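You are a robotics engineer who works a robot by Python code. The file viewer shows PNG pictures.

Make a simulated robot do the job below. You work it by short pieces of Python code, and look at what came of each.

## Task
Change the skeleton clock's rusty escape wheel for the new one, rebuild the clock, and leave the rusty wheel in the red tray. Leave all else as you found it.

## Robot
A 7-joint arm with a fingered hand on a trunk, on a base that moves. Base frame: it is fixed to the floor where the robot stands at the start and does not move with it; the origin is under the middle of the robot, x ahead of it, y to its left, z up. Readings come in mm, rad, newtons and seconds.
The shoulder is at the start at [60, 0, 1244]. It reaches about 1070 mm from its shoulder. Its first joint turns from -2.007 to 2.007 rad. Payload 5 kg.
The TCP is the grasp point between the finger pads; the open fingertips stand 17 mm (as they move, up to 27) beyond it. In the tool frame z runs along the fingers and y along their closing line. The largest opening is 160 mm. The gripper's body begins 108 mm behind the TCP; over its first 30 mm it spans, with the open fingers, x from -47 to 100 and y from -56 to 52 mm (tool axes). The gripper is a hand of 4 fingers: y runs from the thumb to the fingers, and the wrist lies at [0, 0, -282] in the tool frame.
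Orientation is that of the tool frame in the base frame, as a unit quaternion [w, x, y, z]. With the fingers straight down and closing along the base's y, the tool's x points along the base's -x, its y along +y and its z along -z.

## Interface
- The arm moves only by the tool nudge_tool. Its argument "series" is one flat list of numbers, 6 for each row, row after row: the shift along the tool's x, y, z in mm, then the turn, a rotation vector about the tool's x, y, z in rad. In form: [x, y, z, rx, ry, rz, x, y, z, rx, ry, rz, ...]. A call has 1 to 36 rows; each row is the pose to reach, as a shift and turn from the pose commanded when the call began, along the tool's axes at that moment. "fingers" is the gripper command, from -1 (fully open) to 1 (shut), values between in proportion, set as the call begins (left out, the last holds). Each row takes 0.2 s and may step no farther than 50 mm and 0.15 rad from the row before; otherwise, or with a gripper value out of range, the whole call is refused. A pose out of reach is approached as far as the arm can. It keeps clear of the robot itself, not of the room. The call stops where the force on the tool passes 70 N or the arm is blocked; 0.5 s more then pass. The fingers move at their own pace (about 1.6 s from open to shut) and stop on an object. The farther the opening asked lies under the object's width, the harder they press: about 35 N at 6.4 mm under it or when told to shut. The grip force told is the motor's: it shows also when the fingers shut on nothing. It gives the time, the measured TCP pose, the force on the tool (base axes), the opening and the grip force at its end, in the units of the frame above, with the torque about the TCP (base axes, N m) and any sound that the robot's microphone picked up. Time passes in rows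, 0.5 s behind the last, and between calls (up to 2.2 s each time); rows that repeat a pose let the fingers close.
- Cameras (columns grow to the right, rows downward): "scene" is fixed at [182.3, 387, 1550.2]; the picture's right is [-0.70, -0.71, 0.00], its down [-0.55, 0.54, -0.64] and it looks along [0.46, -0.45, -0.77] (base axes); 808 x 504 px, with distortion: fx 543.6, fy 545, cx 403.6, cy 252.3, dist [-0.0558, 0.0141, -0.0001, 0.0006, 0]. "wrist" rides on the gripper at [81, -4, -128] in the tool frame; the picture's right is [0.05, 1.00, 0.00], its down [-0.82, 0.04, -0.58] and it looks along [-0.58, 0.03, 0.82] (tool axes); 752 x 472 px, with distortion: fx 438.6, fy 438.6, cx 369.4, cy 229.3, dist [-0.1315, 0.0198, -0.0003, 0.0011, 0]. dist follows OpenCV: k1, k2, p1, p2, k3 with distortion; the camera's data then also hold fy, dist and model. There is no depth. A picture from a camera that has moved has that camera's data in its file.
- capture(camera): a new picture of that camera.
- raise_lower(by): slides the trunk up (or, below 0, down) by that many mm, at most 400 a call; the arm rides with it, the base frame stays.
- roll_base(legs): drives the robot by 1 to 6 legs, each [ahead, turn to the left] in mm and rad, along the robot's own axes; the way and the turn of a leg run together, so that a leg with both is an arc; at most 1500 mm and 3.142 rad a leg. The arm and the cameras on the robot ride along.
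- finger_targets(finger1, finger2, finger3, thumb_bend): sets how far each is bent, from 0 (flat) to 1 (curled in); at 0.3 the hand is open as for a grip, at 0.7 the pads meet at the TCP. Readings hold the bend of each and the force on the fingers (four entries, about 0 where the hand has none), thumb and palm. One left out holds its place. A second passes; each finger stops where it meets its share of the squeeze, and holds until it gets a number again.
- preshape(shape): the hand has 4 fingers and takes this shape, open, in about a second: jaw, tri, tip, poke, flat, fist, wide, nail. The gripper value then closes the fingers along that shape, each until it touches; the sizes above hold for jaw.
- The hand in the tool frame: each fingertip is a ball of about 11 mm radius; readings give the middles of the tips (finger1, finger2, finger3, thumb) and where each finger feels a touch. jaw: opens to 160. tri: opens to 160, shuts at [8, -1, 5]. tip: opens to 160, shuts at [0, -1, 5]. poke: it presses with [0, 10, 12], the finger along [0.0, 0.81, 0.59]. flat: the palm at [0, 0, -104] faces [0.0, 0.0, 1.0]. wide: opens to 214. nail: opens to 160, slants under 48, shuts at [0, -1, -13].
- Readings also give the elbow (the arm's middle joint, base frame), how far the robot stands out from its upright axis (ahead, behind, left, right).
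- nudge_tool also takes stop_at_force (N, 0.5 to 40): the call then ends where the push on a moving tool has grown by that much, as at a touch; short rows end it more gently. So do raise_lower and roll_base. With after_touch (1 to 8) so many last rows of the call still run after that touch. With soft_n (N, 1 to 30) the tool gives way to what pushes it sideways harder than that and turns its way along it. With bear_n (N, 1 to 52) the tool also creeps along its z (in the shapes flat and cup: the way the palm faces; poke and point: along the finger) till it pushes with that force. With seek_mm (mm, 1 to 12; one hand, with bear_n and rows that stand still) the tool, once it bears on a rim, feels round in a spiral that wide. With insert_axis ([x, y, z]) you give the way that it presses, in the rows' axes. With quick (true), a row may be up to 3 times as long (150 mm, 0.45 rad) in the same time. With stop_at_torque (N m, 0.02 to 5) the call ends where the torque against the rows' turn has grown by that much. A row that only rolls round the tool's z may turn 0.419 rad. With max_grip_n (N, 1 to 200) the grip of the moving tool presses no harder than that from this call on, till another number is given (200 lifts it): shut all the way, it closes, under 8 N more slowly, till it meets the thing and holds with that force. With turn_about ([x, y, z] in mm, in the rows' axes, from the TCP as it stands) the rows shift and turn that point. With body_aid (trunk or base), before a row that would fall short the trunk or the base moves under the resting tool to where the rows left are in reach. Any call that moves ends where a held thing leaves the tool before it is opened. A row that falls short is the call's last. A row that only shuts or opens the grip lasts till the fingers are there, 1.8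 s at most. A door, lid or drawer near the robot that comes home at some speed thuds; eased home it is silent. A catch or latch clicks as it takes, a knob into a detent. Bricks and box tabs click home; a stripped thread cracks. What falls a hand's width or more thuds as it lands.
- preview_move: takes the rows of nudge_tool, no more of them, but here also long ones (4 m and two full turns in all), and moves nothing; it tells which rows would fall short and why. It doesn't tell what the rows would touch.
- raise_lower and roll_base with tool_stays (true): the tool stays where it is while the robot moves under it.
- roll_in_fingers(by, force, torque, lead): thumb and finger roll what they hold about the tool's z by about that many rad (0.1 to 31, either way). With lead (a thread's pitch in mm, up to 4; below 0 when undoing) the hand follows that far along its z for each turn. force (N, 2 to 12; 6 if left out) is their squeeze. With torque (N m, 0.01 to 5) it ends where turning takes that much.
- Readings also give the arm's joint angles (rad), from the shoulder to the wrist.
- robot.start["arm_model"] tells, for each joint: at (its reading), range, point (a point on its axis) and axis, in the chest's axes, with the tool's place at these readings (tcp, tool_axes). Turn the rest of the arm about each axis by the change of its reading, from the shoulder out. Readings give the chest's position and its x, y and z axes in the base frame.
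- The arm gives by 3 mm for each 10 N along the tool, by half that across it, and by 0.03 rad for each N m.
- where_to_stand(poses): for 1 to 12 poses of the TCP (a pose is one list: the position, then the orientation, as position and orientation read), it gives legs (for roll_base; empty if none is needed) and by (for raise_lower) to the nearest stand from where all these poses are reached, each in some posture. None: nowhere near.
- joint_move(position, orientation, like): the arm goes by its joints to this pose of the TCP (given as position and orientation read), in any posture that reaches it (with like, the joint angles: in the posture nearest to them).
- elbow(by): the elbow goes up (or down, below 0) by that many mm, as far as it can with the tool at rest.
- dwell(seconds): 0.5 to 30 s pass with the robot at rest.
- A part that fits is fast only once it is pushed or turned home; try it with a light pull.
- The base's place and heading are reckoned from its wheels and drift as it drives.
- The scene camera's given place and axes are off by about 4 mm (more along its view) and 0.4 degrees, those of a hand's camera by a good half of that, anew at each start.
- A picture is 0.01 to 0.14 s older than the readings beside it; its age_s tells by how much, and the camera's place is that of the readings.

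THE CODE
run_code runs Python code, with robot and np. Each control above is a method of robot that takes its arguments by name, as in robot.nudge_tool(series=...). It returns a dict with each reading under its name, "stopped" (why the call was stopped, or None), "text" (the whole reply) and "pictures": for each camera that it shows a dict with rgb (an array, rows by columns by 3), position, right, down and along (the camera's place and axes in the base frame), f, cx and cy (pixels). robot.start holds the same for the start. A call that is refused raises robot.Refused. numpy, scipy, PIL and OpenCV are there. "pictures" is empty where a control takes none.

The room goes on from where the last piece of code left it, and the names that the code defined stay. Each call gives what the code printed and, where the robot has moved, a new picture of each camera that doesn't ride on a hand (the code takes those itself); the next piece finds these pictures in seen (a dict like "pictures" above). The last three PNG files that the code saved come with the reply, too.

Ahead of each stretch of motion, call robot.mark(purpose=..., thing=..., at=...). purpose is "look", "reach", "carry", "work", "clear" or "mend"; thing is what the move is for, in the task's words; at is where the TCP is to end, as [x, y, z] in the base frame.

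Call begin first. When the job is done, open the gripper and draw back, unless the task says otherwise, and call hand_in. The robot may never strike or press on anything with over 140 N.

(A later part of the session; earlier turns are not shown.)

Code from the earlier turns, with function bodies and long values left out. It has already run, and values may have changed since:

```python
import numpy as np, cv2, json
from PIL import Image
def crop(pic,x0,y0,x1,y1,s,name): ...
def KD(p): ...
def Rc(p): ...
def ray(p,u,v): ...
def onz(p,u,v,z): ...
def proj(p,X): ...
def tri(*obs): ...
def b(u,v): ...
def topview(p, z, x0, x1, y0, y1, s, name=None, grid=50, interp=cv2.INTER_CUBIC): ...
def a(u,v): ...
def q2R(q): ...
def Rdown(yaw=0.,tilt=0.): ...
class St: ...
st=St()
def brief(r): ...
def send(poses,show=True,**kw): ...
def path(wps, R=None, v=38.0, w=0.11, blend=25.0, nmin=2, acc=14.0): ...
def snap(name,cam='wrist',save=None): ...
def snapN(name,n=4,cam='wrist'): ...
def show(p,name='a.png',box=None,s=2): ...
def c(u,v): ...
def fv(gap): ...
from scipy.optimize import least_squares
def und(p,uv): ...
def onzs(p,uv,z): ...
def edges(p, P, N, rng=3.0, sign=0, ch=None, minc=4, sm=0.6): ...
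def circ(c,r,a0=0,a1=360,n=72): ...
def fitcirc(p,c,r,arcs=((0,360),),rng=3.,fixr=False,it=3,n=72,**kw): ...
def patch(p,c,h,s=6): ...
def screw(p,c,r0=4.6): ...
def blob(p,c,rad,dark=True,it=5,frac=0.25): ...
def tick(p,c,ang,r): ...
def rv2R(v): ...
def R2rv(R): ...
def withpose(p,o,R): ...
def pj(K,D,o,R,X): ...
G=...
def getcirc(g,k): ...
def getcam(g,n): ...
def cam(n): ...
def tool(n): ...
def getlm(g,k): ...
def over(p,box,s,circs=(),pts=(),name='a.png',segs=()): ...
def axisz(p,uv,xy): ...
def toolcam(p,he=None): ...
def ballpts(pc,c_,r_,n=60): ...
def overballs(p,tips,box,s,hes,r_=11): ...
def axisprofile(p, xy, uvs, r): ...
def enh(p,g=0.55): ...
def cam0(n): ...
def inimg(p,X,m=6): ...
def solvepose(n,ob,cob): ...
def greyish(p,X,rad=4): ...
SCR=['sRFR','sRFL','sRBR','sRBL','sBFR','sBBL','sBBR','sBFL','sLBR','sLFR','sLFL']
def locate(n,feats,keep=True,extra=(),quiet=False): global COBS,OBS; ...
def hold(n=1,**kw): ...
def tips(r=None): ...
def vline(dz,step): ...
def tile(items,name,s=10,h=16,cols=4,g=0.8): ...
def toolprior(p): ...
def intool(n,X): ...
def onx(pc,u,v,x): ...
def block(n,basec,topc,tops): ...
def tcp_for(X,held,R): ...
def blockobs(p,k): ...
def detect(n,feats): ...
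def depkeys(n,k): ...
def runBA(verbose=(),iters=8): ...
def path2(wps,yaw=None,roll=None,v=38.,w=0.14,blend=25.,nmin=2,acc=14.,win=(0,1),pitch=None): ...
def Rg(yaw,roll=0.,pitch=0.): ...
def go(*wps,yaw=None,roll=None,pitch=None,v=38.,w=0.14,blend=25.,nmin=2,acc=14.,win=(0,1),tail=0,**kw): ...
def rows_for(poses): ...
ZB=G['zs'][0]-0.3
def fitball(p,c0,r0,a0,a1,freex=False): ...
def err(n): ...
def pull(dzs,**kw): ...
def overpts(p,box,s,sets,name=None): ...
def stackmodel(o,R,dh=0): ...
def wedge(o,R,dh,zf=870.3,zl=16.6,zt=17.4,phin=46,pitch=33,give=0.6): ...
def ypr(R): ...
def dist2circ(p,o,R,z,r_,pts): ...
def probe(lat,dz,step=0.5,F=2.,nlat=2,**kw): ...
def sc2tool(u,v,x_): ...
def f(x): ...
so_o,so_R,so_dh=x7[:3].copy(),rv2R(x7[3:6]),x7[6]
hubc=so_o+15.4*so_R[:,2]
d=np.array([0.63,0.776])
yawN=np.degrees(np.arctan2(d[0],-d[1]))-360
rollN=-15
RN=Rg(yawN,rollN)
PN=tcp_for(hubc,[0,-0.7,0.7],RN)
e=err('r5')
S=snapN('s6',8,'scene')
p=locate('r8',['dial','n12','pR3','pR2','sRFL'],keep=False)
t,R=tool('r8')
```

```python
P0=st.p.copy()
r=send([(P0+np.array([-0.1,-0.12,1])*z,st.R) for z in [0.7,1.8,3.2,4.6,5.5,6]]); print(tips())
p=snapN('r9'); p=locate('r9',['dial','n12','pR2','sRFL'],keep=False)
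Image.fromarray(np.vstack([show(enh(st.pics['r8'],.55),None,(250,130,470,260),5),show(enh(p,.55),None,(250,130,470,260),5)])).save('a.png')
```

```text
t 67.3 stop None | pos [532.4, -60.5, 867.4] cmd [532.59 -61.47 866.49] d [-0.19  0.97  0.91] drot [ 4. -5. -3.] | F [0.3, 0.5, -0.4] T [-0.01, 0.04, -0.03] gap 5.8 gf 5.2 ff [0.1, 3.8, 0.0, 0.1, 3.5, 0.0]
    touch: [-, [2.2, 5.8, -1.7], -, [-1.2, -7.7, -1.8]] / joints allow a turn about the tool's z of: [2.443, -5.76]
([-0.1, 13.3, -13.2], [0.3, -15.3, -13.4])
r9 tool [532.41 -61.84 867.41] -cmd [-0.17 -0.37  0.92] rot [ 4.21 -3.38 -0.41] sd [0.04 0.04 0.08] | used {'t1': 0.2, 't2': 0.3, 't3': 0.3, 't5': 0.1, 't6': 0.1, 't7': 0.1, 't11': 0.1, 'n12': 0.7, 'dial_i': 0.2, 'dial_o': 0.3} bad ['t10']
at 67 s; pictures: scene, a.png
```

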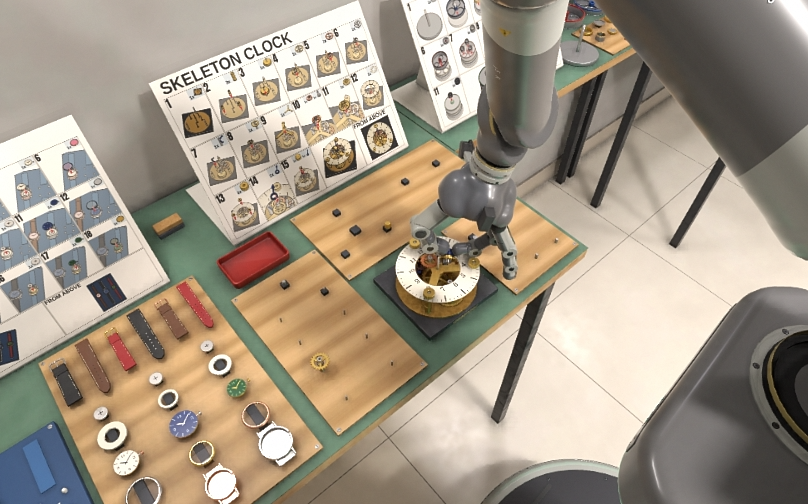

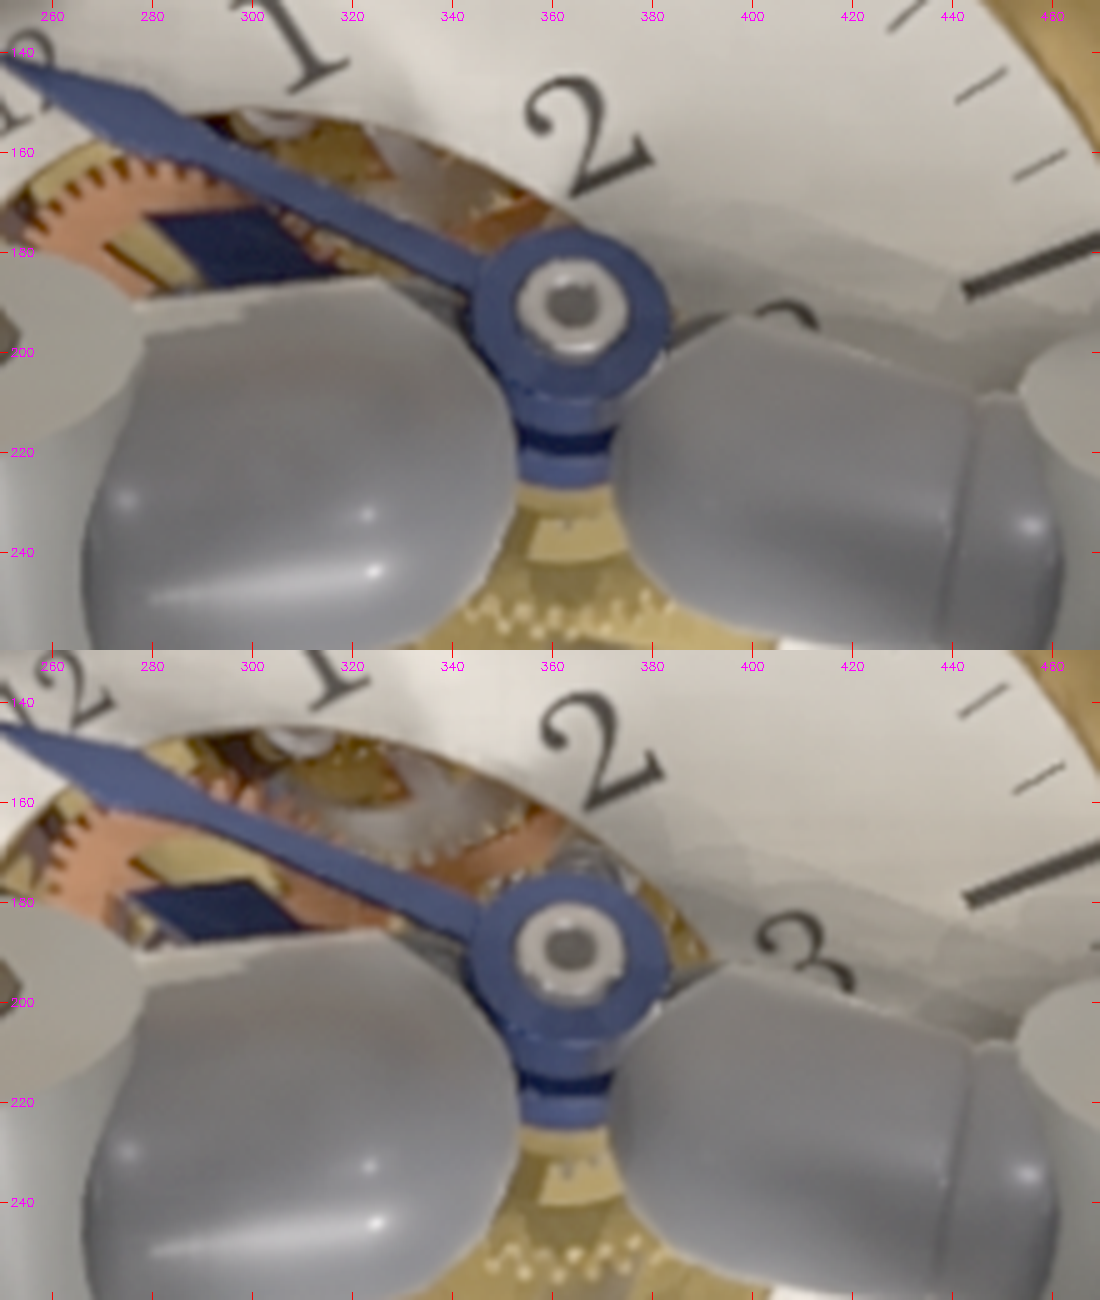

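```python
print(st.last['fingertips'])
t,R=tool('r8'); sH_o=R.T@(so_o-t); sH_R=R.T@so_R; sH_o[1]+=0.8; print(sH_o,sH_R[:,2])
yawP,rollP,pitchP=-219.,7.,38.
RP=Rg(yawP,rollP,pitchP); aP=RP@sH_R[:,2]; print('axis then',aP,np.degrees(np.arccos(aP[2])))
low=min(m[:,2].min() for m in stackmodel(RP@sH_o,RP@sH_R,0.15)); print('lowest',low,[ (RP@np.array(v,float)).round(1).tolist() for v in st.last['fingertips']])
PP=np.array([508,-222,ZB-low])
robot.mark(purpose='mend',thing="the slipped stack of hands, hour wheel and cannon pinion",at=list(PP))
P0=st.p.copy()
wps=[P0+[-1,-1,40],[512,-195,895],PP+[0,0,9]]
pp=path2(wps,yawP,rollP,pitch=pitchP,v=22,w=0.1,blend=22,acc=5,win=(0.12,0.85))[0]; print(len(pp),robot.preview_move(series=rows_for(pp))['text'])
for k in range(0,len(pp),2):
    P,R=pp[k]; print(k,P,'stack low',round(min(m[:,2].min() for m in stackmodel(P+R@sH_o,R@sH_R,0.15)),1),'joint',(P+R@np.array([0,40,-9.])),'spare',[(P+R@np.array([s,113,-5.]))[2].round() for s in(30,-30)])
```

```text
[[29.9, 105.4, 0.9], [-0.1, 13.3, -13.2], [-29.8, 101.7, 2.2], [0.3, -15.3, -13.4]]
[-13.58  -1.68   8.48] [ 0.87  0.06 -0.5 ]
axis then [ 0.32 -0.2   0.92] 22.375922387718624
lowest -17.336929071067917 [[-45.7, -94.8, 30.4], [-13.9, -4.1, 11.9], [-82.3, -66.4, -7.5], [4.2, 17.9, 8.8]]
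14 every row is in reach
fingertips at the last pose, as now bent (base frame): [[461.0, -316.0, 862.0], [494.0, -226.0, 843.0], [425.0, -287.0, 824.0], [511.0, -203.0, 841.0]]
0 [532.5  -61.56 869.94] stack low 850.3 joint [506.66 -93.38 869.14] spare [np.float64(848.0), np.float64(848.0)]
2 [531.54 -64.19 896.44] stack low 876.7 joint [505.36 -95.74 896.74] spare [np.float64(879.0), np.float64(876.0)]
4 [ 525.55 -103.34  902.95] stack low 883.1 joint [ 498.45 -133.92  906.43] spare [np.float64(899.0), np.float64(887.0)]
6 [ 519.3  -145.6   899.28] stack low 880.0 joint [ 491.49 -175.02  905.72] spare [np.float64(909.0), np.float64(888.0)]
8 [ 513.13 -187.33  893.1 ] stack low 874.7 joint [ 484.78 -215.49  902.26] spare [np.float64(915.0), np.float64(887.0)]
10 [ 509.71 -210.44  858.67] stack low 841.3 joint [ 481.01 -237.33  870.23] spare [np.float64(893.0), np.float64(857.0)]
12 [ 508.19 -220.75  834.42] stack low 817.1 joint [ 479.44 -247.44  846.33] spare [np.float64(870.0), np.float64(834.0)]
at 67 s; pictures: scene
```

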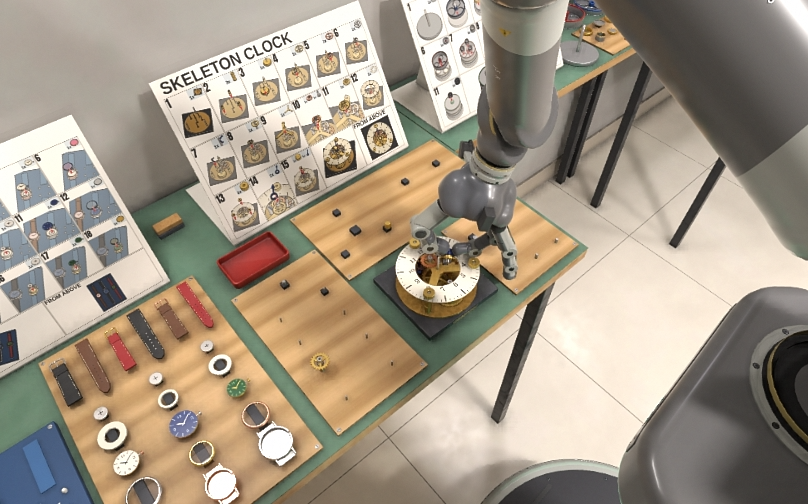

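```python
yawP,rollP,pitchP=-219.,9.5,37.
RP=Rg(yawP,rollP,pitchP); low=min(m[:,2].min() for m in stackmodel(RP@sH_o,RP@sH_R,0.15)); PP=np.array([508,-225,ZB-low])
print(low,[ (RP@np.array(v,float))[2].round(1) for v in st.last['fingertips']],np.degrees(np.arccos((RP@sH_R)[2,2])))
r=go(P0+[-1,-1,36],[512,-190,890],PP+[0,0,9],yaw=yawP,roll=rollP,pitch=pitchP,v=14,w=0.1,blend=18,acc=5,win=(0.18,0.85),tail=1); print(tips())
p=snapN('q1',6); p=locate('q1',['pH','pM','pR1','pR2','pR3','bS']+SCR,keep=False); show(p,'a.png')
t,R=tool('q1'); overpts(enh(p,.55),(230,130,470,280),6,stackmodel(t+R@sH_o,R@sH_R,0.15),'b.png');
S=snapN('s7',8,'scene'); show(enh(S,.8),'c.png',(470,195,560,275),13)
```

```text
-17.345002749188964 [np.float64(34.4), np.float64(12.5), np.float64(-2.6), np.float64(8.2)] 23.79129647413221
t 71.7 stop None | pos [507.4, -225.8, 833.7] cmd [ 508.   -225.    831.48] d [-0.6  -0.8   2.22] drot [-0. -5.  0.] | F [-0.4, 0.4, -1.3] T [-0.01, 0.02, -0.02] gap 5.3 gf 5.0 ff [0.0, 3.2, 0.0, 0.0, 3.3, 0.0]
    touch: [-, [3.1, 4.9, -2.3], -, [-1.6, -8.3, -1.6]] / joints allow a turn about the tool's z of: [3.665, -1.222]
([0.5, 11.8, -12.0], [0.3, -15.3, -13.4])
q1 tool [ 507.89 -225.98  833.1 ] -cmd [-0.11 -0.98  1.62] rot [-3.27 -4.89 -0.76] sd [0.12 0.08 0.2 ] | used {'pR2': 0.9, 'pR3': 0.2, 'sRBL': 0.1, 'bS': 0.3} bad ['pH', 'pM']
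at 72 s; pictures: scene, a.png, b.png, c.png
```

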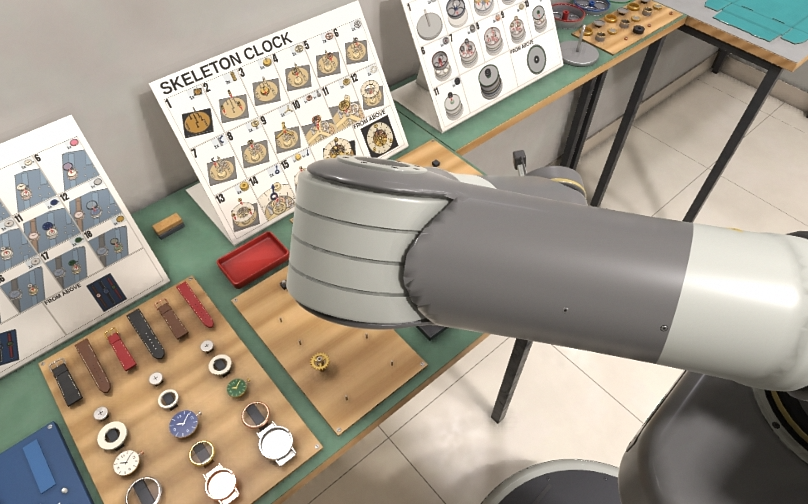

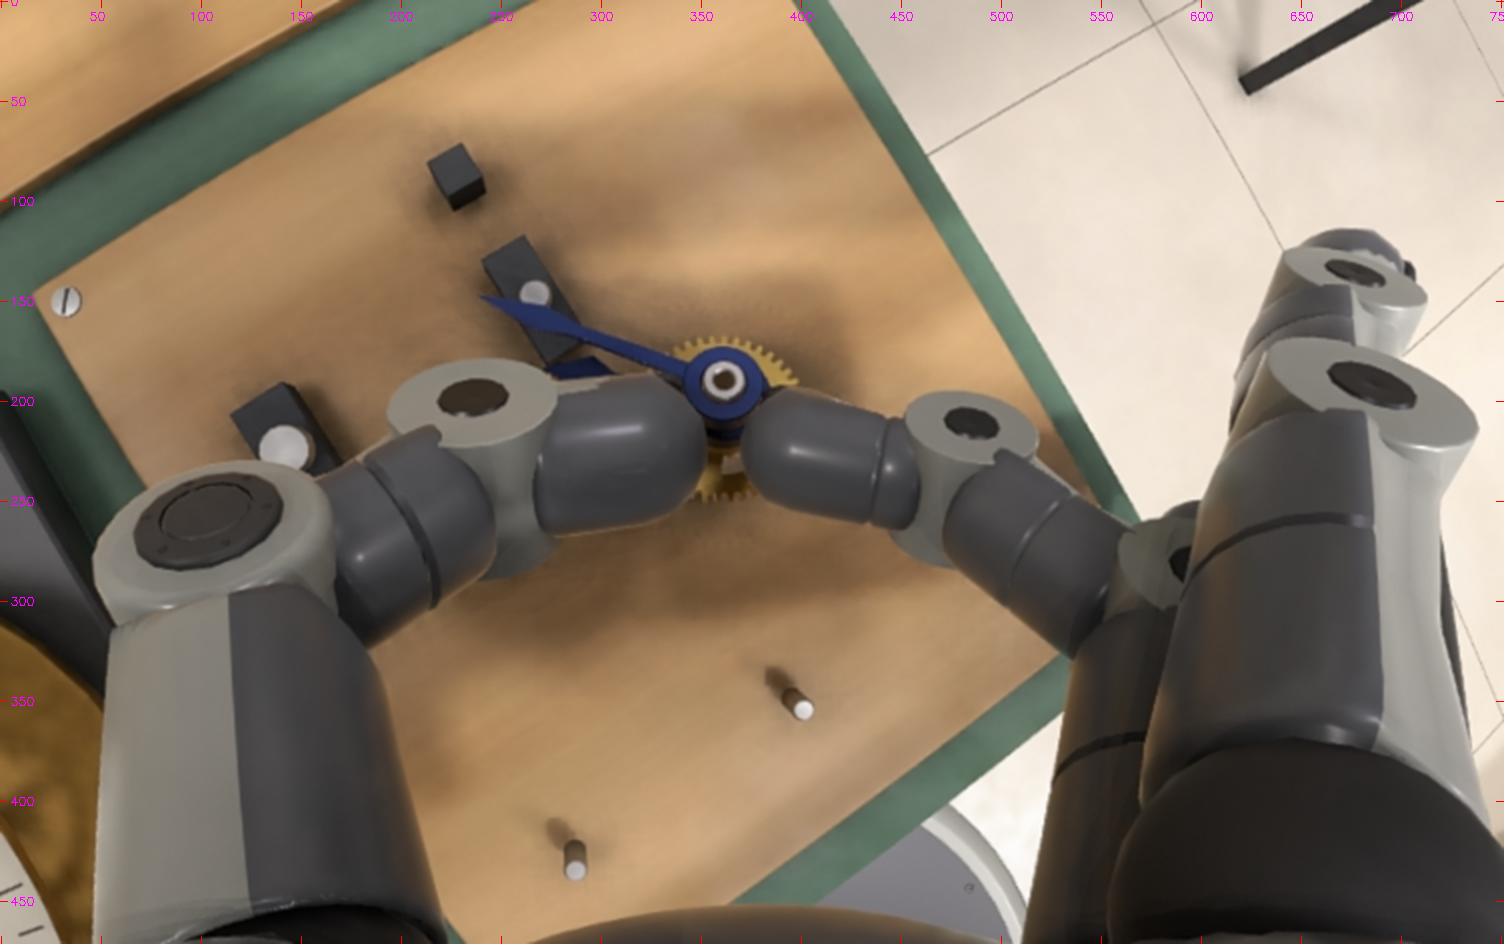

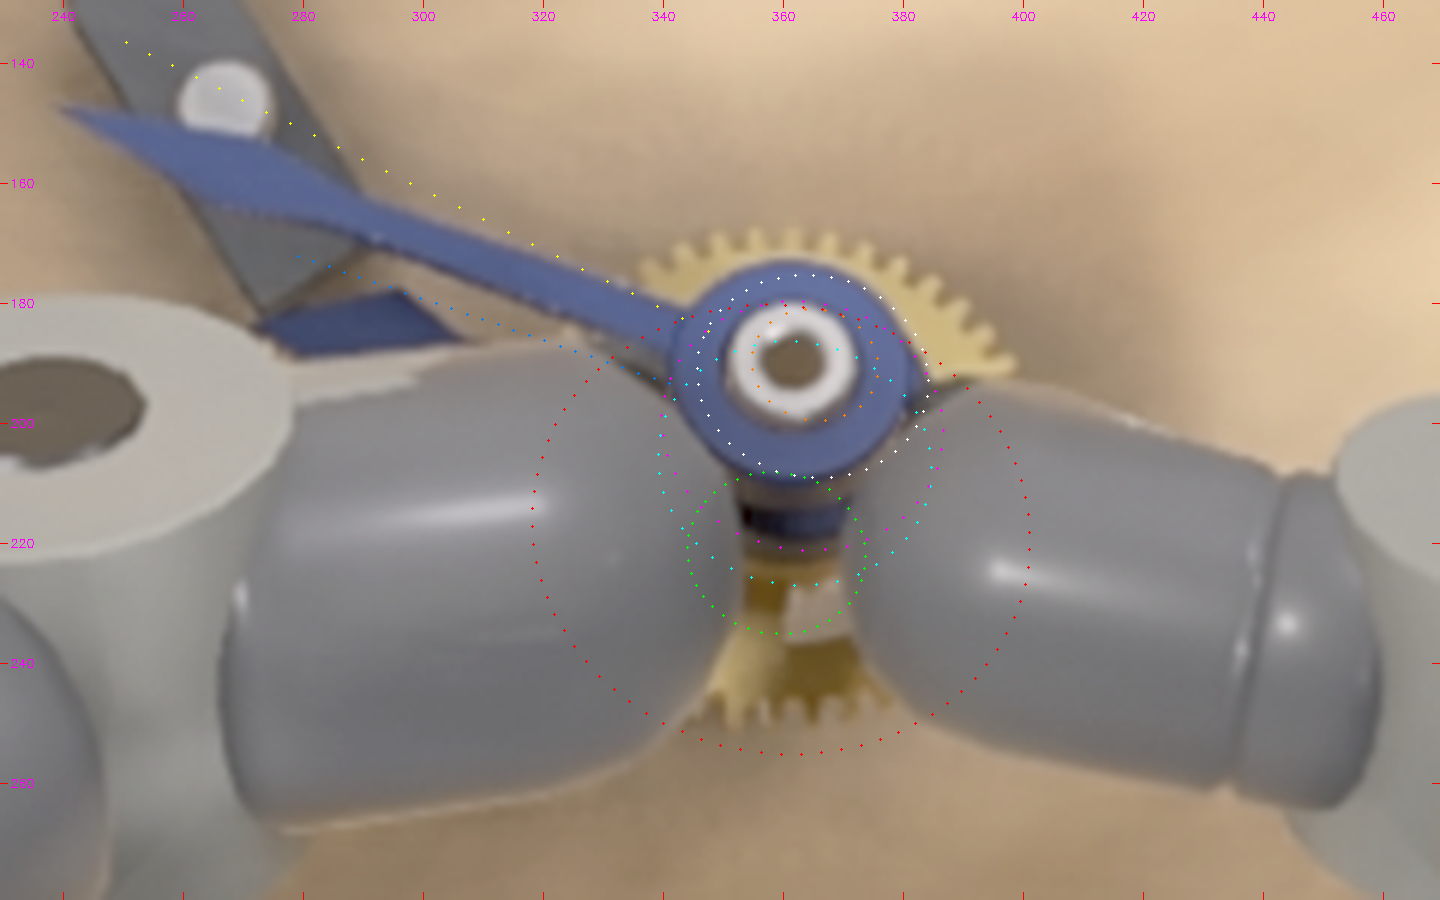

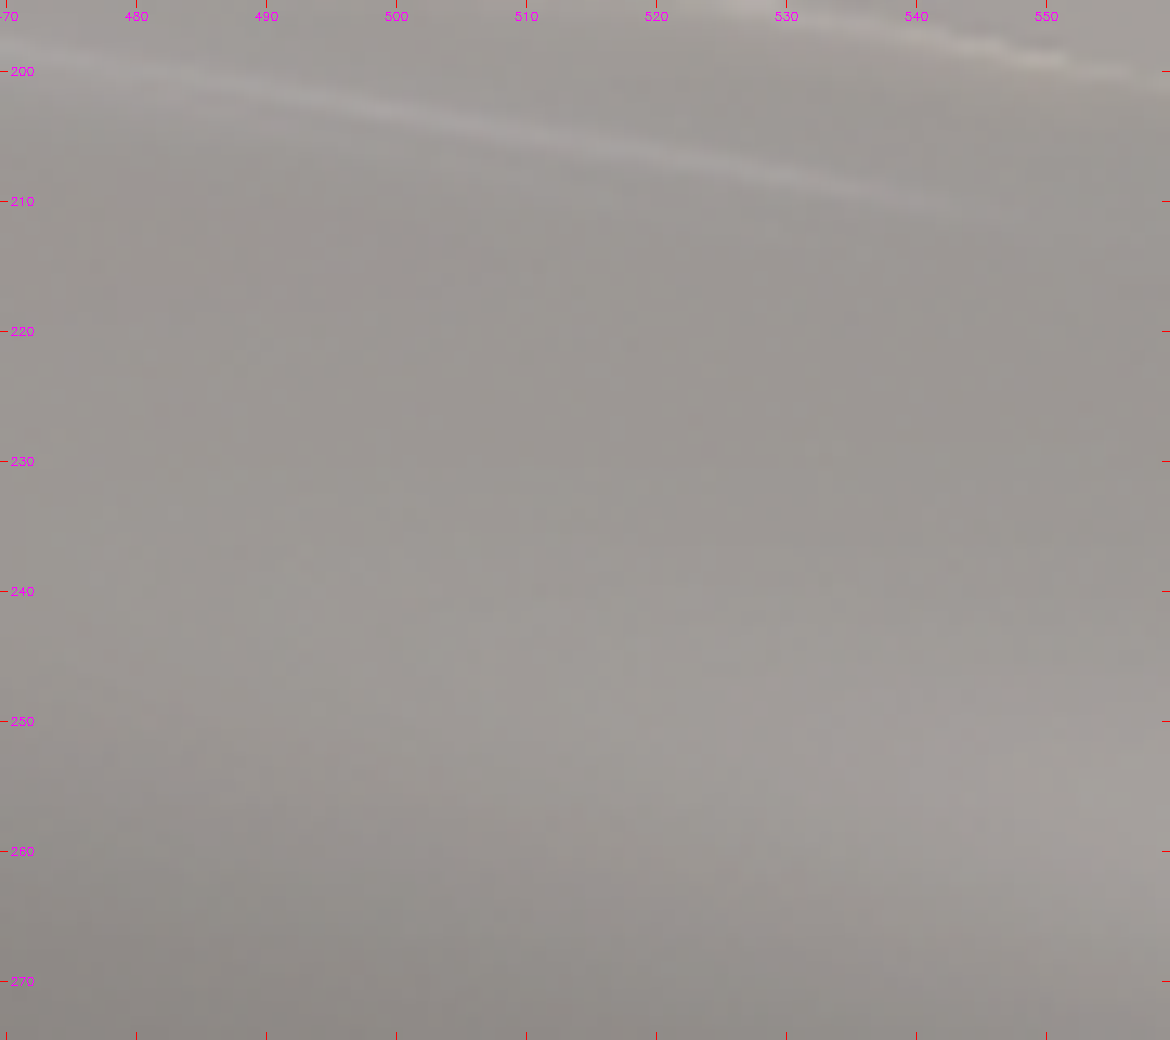

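```python
print(st.last['elbow'],st.last['joint angles'])
pc=toolcam(st.pics['q1'])
rim4=[(337,172.5),(349,168.3),(361.5,167.2),(374,170),(385,175.5),(393,183),(398.5,190),(352,250.5),(364.5,250.3),(376,247)]
top4=[(361,172.7),(372,175.5),(379.5,183),(350,176),(343,184),(361,209.3)]
def f(x):
    o=x[:3]; R=rv2R(x[3:6])@sH_R; P=lambda v:o+R@np.array(v); res=[]
    res+=list(proj(pc,P([0,0,24.5]))-[361.6,189.3])+list((proj(pc,P([46.3,0,22.4]))-[239.5,147.5])*.5)
    for pts,z,r_ in ((rim4,5,15.8),(top4,23.4,6.7)): res+=list(np.array(dist2circ(pc,o,R,z,r_,pts))*.6)
    res+=list((P([0,0,15.4])-[0.5,-1.2,0.8])[[0,2]]/1.0)
    return np.array(res)
so=least_squares(f,np.r_[sH_o,0.01,0.01,0.01],diff_step=1e-3,x_scale=[1,1,1,.03,.03,.03]); o2=so.x[:3]; R2=rv2R(so.x[3:])@sH_R; print(np.round(so.fun,1))
t,R=tool('q1'); a_=R@R2[:,2]; low=min(m[:,2].min() for m in stackmodel(t+R@o2,R@R2,0.15)); print('axis',a_,np.degrees(np.arccos(a_[2])),'low',low,'above board',low-ZB,'foot',t+R@o2)
```

```text
[368.4, 234.0, 1276.0] [-0.738, 1.426, -0.939, 2.279, 2.491, 0.703, -0.133]
[ 0.   0.7 -0.6 -0.3  1.3  0.8  0.6  0.2  0.2  0.   0.4  1.8  1.3  0.8  0.1  0.1  0.1  0.   0.1  0.5  1.2 -0.2]
axis [ 0.27 -0.01  0.96] 15.858964144489997 low 817.0310677610709 above board 11.899103058624291 foot [ 505.92 -225.86  818.61]
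at 72 s; pictures: none, as the robot has not moved
```

```python
r=go(st.p+[0,0,-9],nmin=3)
r=probe([0,0],-3.2,step=0.8,F=1.0); print(tips())
p=snapN('q2'); p=locate('q2',['pR1','pR2','pR3','bS']+SCR,keep=False)
Image.fromarray(np.vstack([show(enh(st.pics['q1'],.55),None,(230,130,470,270),5),show(enh(p,.55),None,(230,130,470,270),5)])).save('a.png')
t,R=tool('q2'); print('low',min(m[:,2].min() for m in stackmodel(t+R@o2,R@R2,0.15))-ZB)
```

```text
t 72.6 stop None | pos [507.9, -225.0, 823.4] cmd [ 508.   -225.    822.48] d [-0.1   0.    0.92] drot [-0. -5.  0.] | F [0.6, -1.0, 0.2] T [0.01, 0.01, -0.01] gap 5.3 gf 4.7 ff [0.1, 3.2, 0.1, 0.0, 3.3, 0.0]
    touch: [-, [2.6, 4.8, -2.1], -, [-0.6, -8.5, -1.9]] / joints allow a turn about the tool's z of: [3.665, -1.222]
t 73.7 stop stopped in row 3: the force on the tool changed by as much as was asked; the commanded pose now lies on the row's line, as far along as the tool got | pos [508.3, -224.8, 822.4] cmd [ 508.   -225.    822.04] d [0.3  0.2  0.36] drot [-0. -5.  0.] | F [-0.6, 0.4, 0.1] T [0.04, -0.01, 0.01] gap 5.3 gf 5.0 ff [0.0, 3.5, 0.1, 0.0, 3.9, 0.0]
    touch: [-, [3.5, 5.3, -1.8], -, [-0.9, -7.9, -1.9]] / joints allow a turn about the tool's z of: [3.665, -1.222] / stopped in row 3: the force on the tool changed by as much as was asked; the commanded pose now lies on the row's line, as far along as the tool got
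([0.5, 11.8, -12.0], [0.3, -15.3, -13.4])
q2 tool [ 508.39 -225.65  822.44] -cmd [ 0.39 -0.65  0.41] rot [-2.06 -4.66 -1.18] sd [0.12 0.07 0.2 ] | used {'pR2': 1.0, 'pR3': 0.3, 'sRBL': 0.2, 'bS': 0.6} bad []
low 1.2450505682247694
at 74 s; pictures: scene, a.png
```

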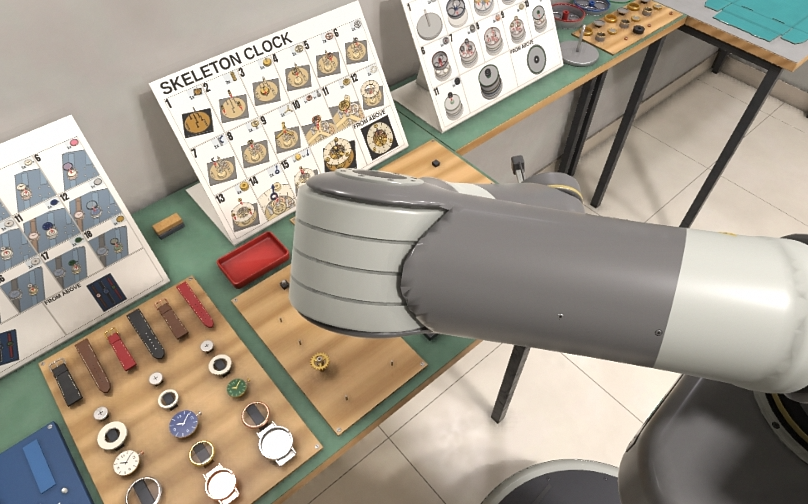

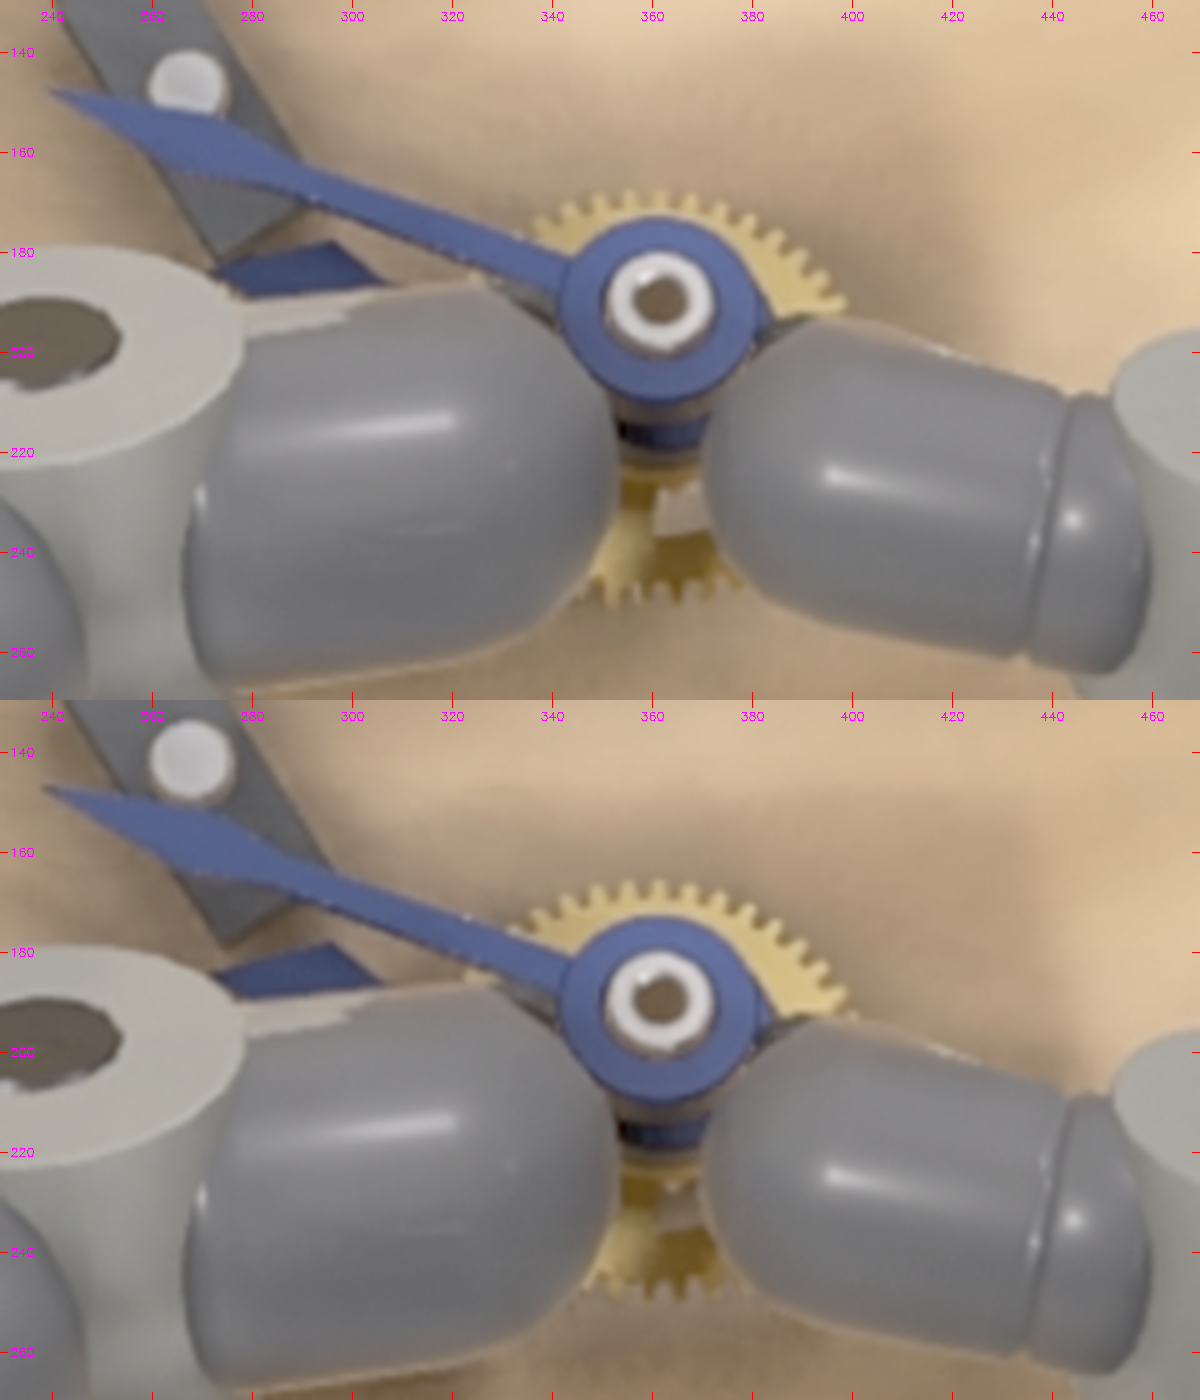

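```python
st.p=np.array([508,-225,821.4])
robot.mark(purpose='clear',thing="the stack of hands, hour wheel and cannon pinion",at=[485,-205,860])
P0=st.p.copy(); back=-st.R[:,2]
r=send([(P0,st.R)]*2+[(P0+back*s,st.R) for s in [0.5,2,5,9,14,19,23,25]],fingers=fv(26))
p=snapN('q3',6); p=locate('q3',['pR1','pR2','pR3','bS','pH','pM']+SCR,keep=False); show(enh(p,.7),'a.png',(180,60,520,300),4)
```

```text
t 77.2 stop None | pos [498.3, -214.0, 842.0] cmd [ 498.38 -212.97  841.09] d [-0.08 -1.03  0.91] drot [-0. -5.  0.] | F [0.4, 0.3, 0.1] T [0.0, 0.01, -0.01] gap 25.5 gf 0.1 ff [0.0, 0.1, 0.1, 0.1, 0.0, 0.0]
    joints allow a turn about the tool's z of: [3.665, -1.396]
q3 tool [ 497.64 -214.08  842.4 ] -cmd [-0.74 -1.1   1.3 ] rot [-1.25 -5.69 -2.75] sd [0.1  0.08 0.19] | used {'pR2': 0.5, 'pR3': 0.3, 'pH': 0.8, 'pM': 0.1, 'sRFL': 0.5, 'sRBL': 0.4} bad ['bS']
at 77 s; pictures: scene, a.png
```

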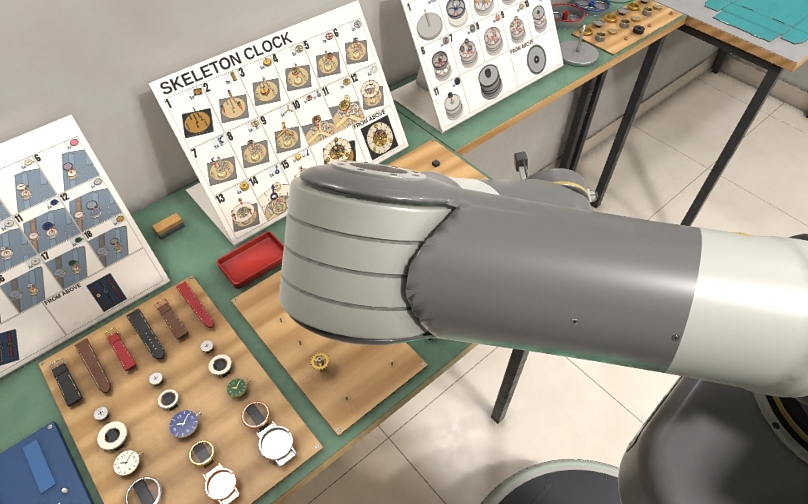

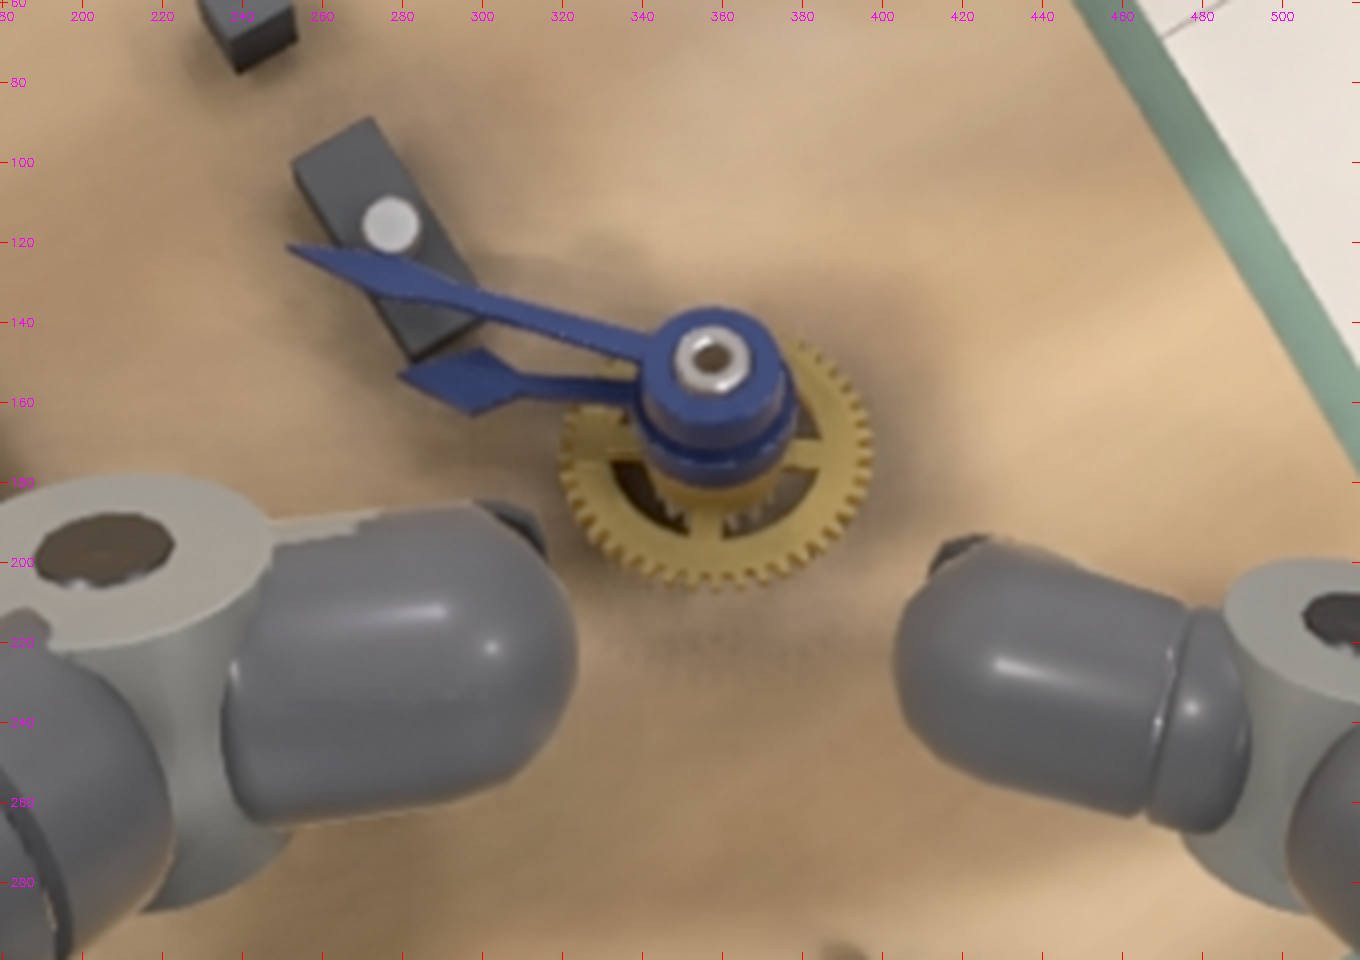

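```python
p=cam('q3')
rim5=[(319.5,172),(323,187),(333,199),(346,205.5),(358,207.3),(372,205),(384,198.5),(393.5,188),(398,172),(395,160),(386,149),(323,158)]
top5=[(358,136.2),(368,139),(375,148),(348,139),(340.5,148)]
def f(x):
    o=x[:3]; R=rv2R(x[3:6]); dh=x[6]; P=lambda v:o+R@np.array(v); res=[]
    res+=list(proj(p,P([0,0,24.5]))-[357.6,149.2])+list((proj(p,P([46.3,0,22.4]))-[251,121])*.7)+list((proj(p,P([32.5*np.cos(dh),32.5*np.sin(dh),16.8]))-[278.7,153.3])*.7)
    for pts,z,r_ in ((rim5,4.6,15.8),(top5,23.4,6.7)): res+=list(np.array(dist2circ(p,o,R,z,r_,pts))*.6)
    s=np.sqrt(1-R[2,2]**2); res+=[(o[2]+4*R[2,2]-15.3*s-ZB)*1.5]
    return np.array(res)
t,R=tool('q2'); so=least_squares(f,np.r_[t+R@o2,R2rv(R@R2),0.15],diff_step=1e-4,x_scale=[1,1,1,.03,.03,.03,.03]); x7=so.x; print(np.round(so.fun,1))
so_o,so_R,so_dh=x7[:3].copy(),rv2R(x7[3:6]),x7[6]; print(so_o,'axis',so_R[:,2],'tilt',np.degrees(np.arccos(so_R[2,2])),'h',so_R[:,0],'dh',np.degrees(so_dh))
NUT={k:getlm(G,k).copy() for k in('n4','n8','n12')}; DZ=G['dial'][2]; print(NUT,DZ)
RNut=Rg(-185.3,2); nutH=np.array([0,-0.7,0.])
tg=tcp_for([*NUT['n4'][:2],DZ+6.0],nutH,RNut)
robot.mark(purpose='reach',thing="the dial's nut at 4 o'clock",at=list(tg))
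wps=[[490,-190,900],tg+[0,-5,42],tg+[0,0,16]]
pp=path2(wps,-185.3,2,pitch=0,win=(0.05,.85))[0]; print(len(pp),robot.preview_move(series=rows_for(pp))['text'])
r=go(*wps,yaw=-185.3,roll=2,pitch=0,win=(0.05,.85),fingers=fv(17),tail=1); print(r['joint angles'],r['elbow'],r['fingertips'])
p=snapN('n4a'); p=locate('n4a',['dial','n12','n8','pH','pM','pR1','pR2','pR3','bS']+SCR); show(p,'a.png')
```

```text
[-0.1  0.3 -0.3 -0.2 -0.1 -0.   1.5  1.   0.6  0.3  0.2  0.2  0.3  0.7  1.3  1.2  0.8  1.8  0.1  0.1  0.2  0.2  0.2  0.7]
[ 506.78 -226.02  807.31] axis [ 0.36 -0.03  0.93] tilt 20.961190120847945 h [ 0.79  0.54 -0.28] dh 13.787513827031061
{'n4': array([491.35, -76.98, 867.79]), 'n8': array([500.2 ,  17.82, 867.79]), 'n12': array([586.48, -38.14, 867.79])} 857.9825597152892
10 every row is in reach
fingertips at the last pose, as now bent (base frame): [[509.0, -204.0, 901.0], [489.0, -100.0, 894.0], [449.0, -197.0, 898.0], [493.0, -51.0, 894.0]]
t 79.9 stop None | pos [490.1, -77.5, 880.2] cmd [491.29 -77.67 880.01] d [-1.19  0.17  0.19] drot [-3. -4. -3.] | F [-0.1, -0.5, -0.2] T [-0.02, -0.03, -0.02] gap 16.4 gf 0.1 ff [0.0, 0.0, 0.0, 0.0, 0.0, 0.0]
    joints allow a turn about the tool's z of: [2.967, -5.236]
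[-0.614, 0.949, -0.883, 2.142, 1.016, 0.801, 0.323] [345.6, 163.7, 1446.2] [[29.9, 123.8, -15.0], [0.3, 19.4, -12.5], [-29.6, 117.6, -9.1], [0.2, -20.8, -14.5]]
n4a tool [491.43 -77.88 880.7 ] -cmd [ 0.15 -0.2   0.69] rot [-3.22 -4.   -2.88] sd [0.05 0.04 0.06] | used {'t3': 0.2, 't9': 0.1, 'n8': 0.4, 'pR1': 0.4, 'pR2': 0.5, 'pR3': 0.2, 'sRFR': 0.4, 'sLFR': 0.4, 'dial_i': 0.2, 'dial_o': 0.2} bad ['t7']
at 80 s; pictures: scene, a.png
```

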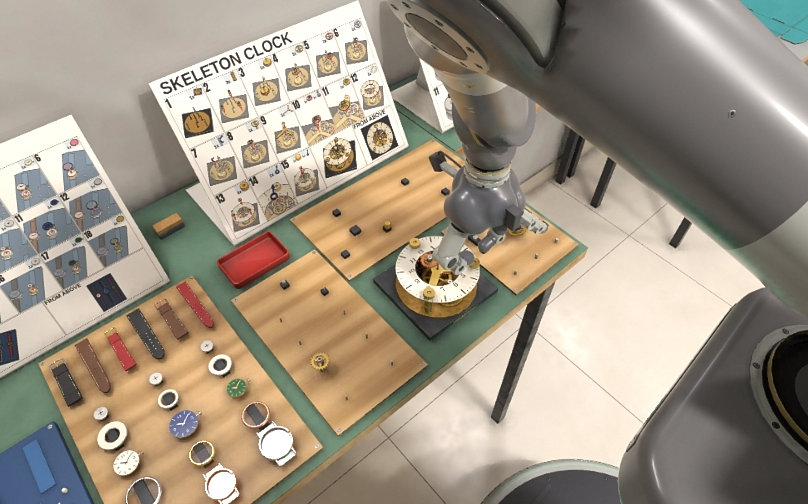

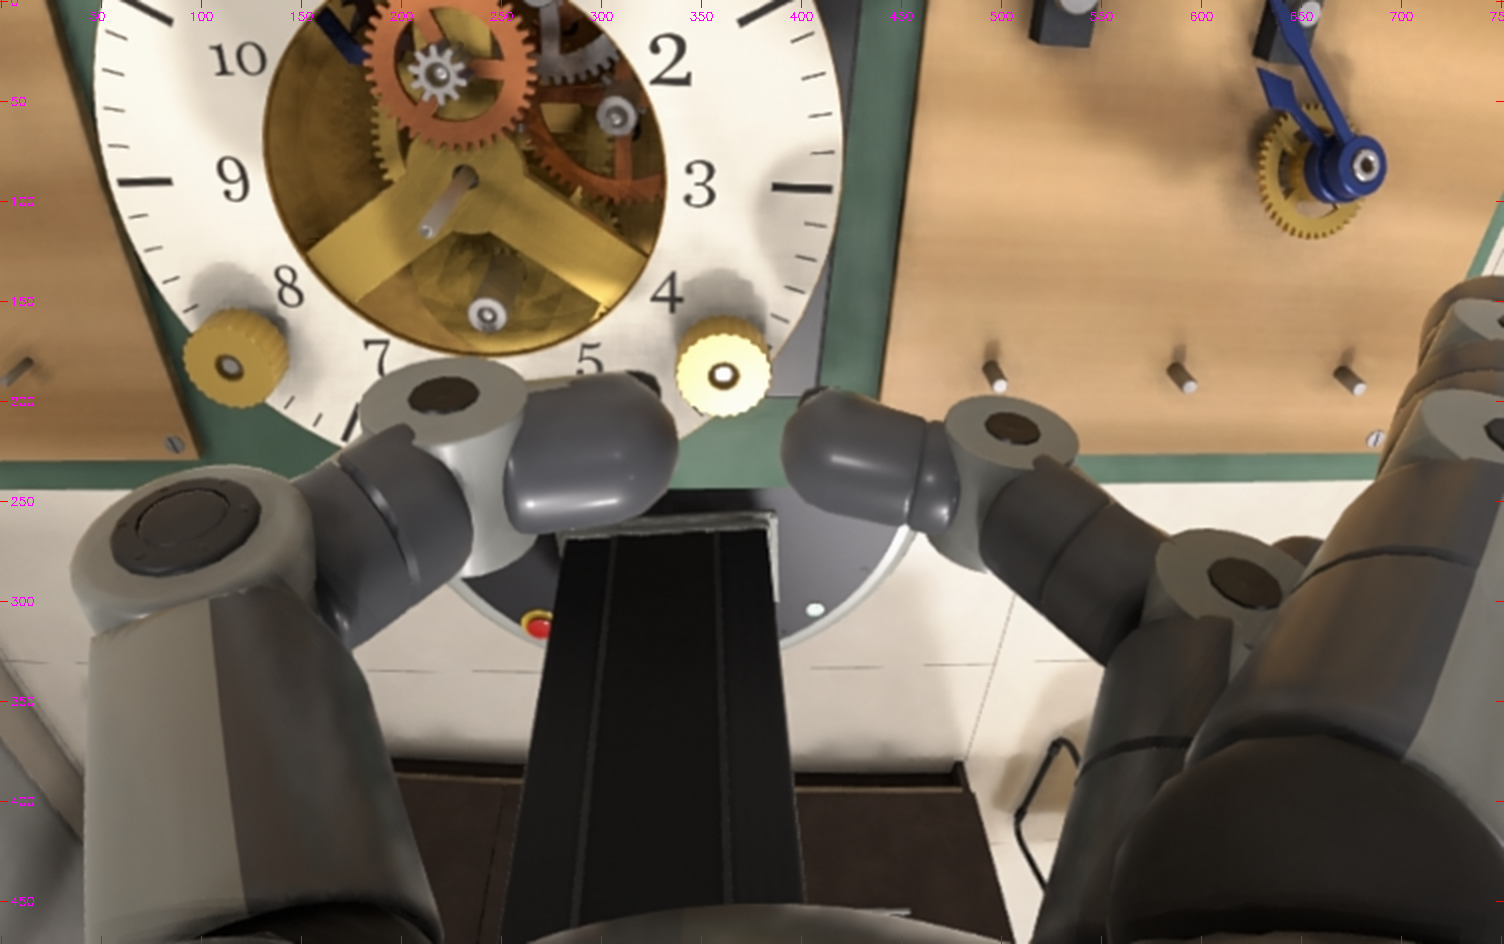

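```python
FD=['dial','pH','pM','pR1','pR2','pR3','bS','pE','pF','pD','b8','bC','b12','bdL','bdF','bdR']+SCR
def grab_at(name,X,held,feats,grip,prev,nmin=3,**kw):
    tg=tcp_for(X,held,st.R)-err(prev)*[1,1,.7]
    go(tg,nmin=nmin,tail=0,**kw)
    r=hold(1,fingers=1,max_grip_n=grip); print('   ',r['fingertips'])
    snapN(name); p=locate(name,feats,keep=False); print('in tool',intool(name,X)); return p
p=grab_at('n4b',[*NUT['n4'][:2],DZ+4.3],nutH,FD+['n8'],8,'n4a'); show(enh(p,.7),'a.png',(280,140,450,260),7)
```

```text
t 81.0 stop None | pos [490.5, -77.3, 862.9] cmd [491.14 -77.47 861.83] d [-0.64  0.17  1.07] drot [ 1.  2. -2.] | F [-0.8, 0.5, -0.9] T [-0.03, -0.05, -0.01] gap 16.4 gf 0.0 ff [0.0, 0.0, 0.0, 0.0, 0.0, 0.0]
    joints allow a turn about the tool's z of: [2.967, -5.236]
t 82.1 stop None | pos [490.5, -77.5, 863.2] cmd [491.14 -77.47 861.83] d [-0.64 -0.03  1.37] drot [ 1.  2. -2.] | F [-0.1, -0.5, 1.3] T [0.0, -0.01, -0.03] gap 10.1 gf 5.5 ff [0.1, 4.0, 0.0, 0.0, 3.4, 0.0]
    mean force: [-0.03, -0.12, 0.89] / touch: [-, [0.1, 8.3, -4.6], -, [0.1, -8.6, -5.2]] / joints allow a turn about the tool's z of: [2.967, -5.236]
    [[29.8, 114.8, -6.8], [0.4, 15.3, -12.2], [-30.1, 115.3, -6.7], [-0.2, -18.1, -14.1]]
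n4b tool [490.46 -77.45 863.53] -cmd [-0.68  0.02  1.7 ] rot [ 2.86  1.76 -3.98] sd [0.04 0.03 0.06] | used {'t3': 0.2, 't9': 0.1, 'pM': 0.1, 'pR2': 0.4, 'n8': 0.9, 'dial_i': 0.2, 'dial_o': 0.2} bad ['t7', 'sLFR']
in tool [ 0.84 -0.6   1.23]
at 82 s; pictures: scene, a.png
```

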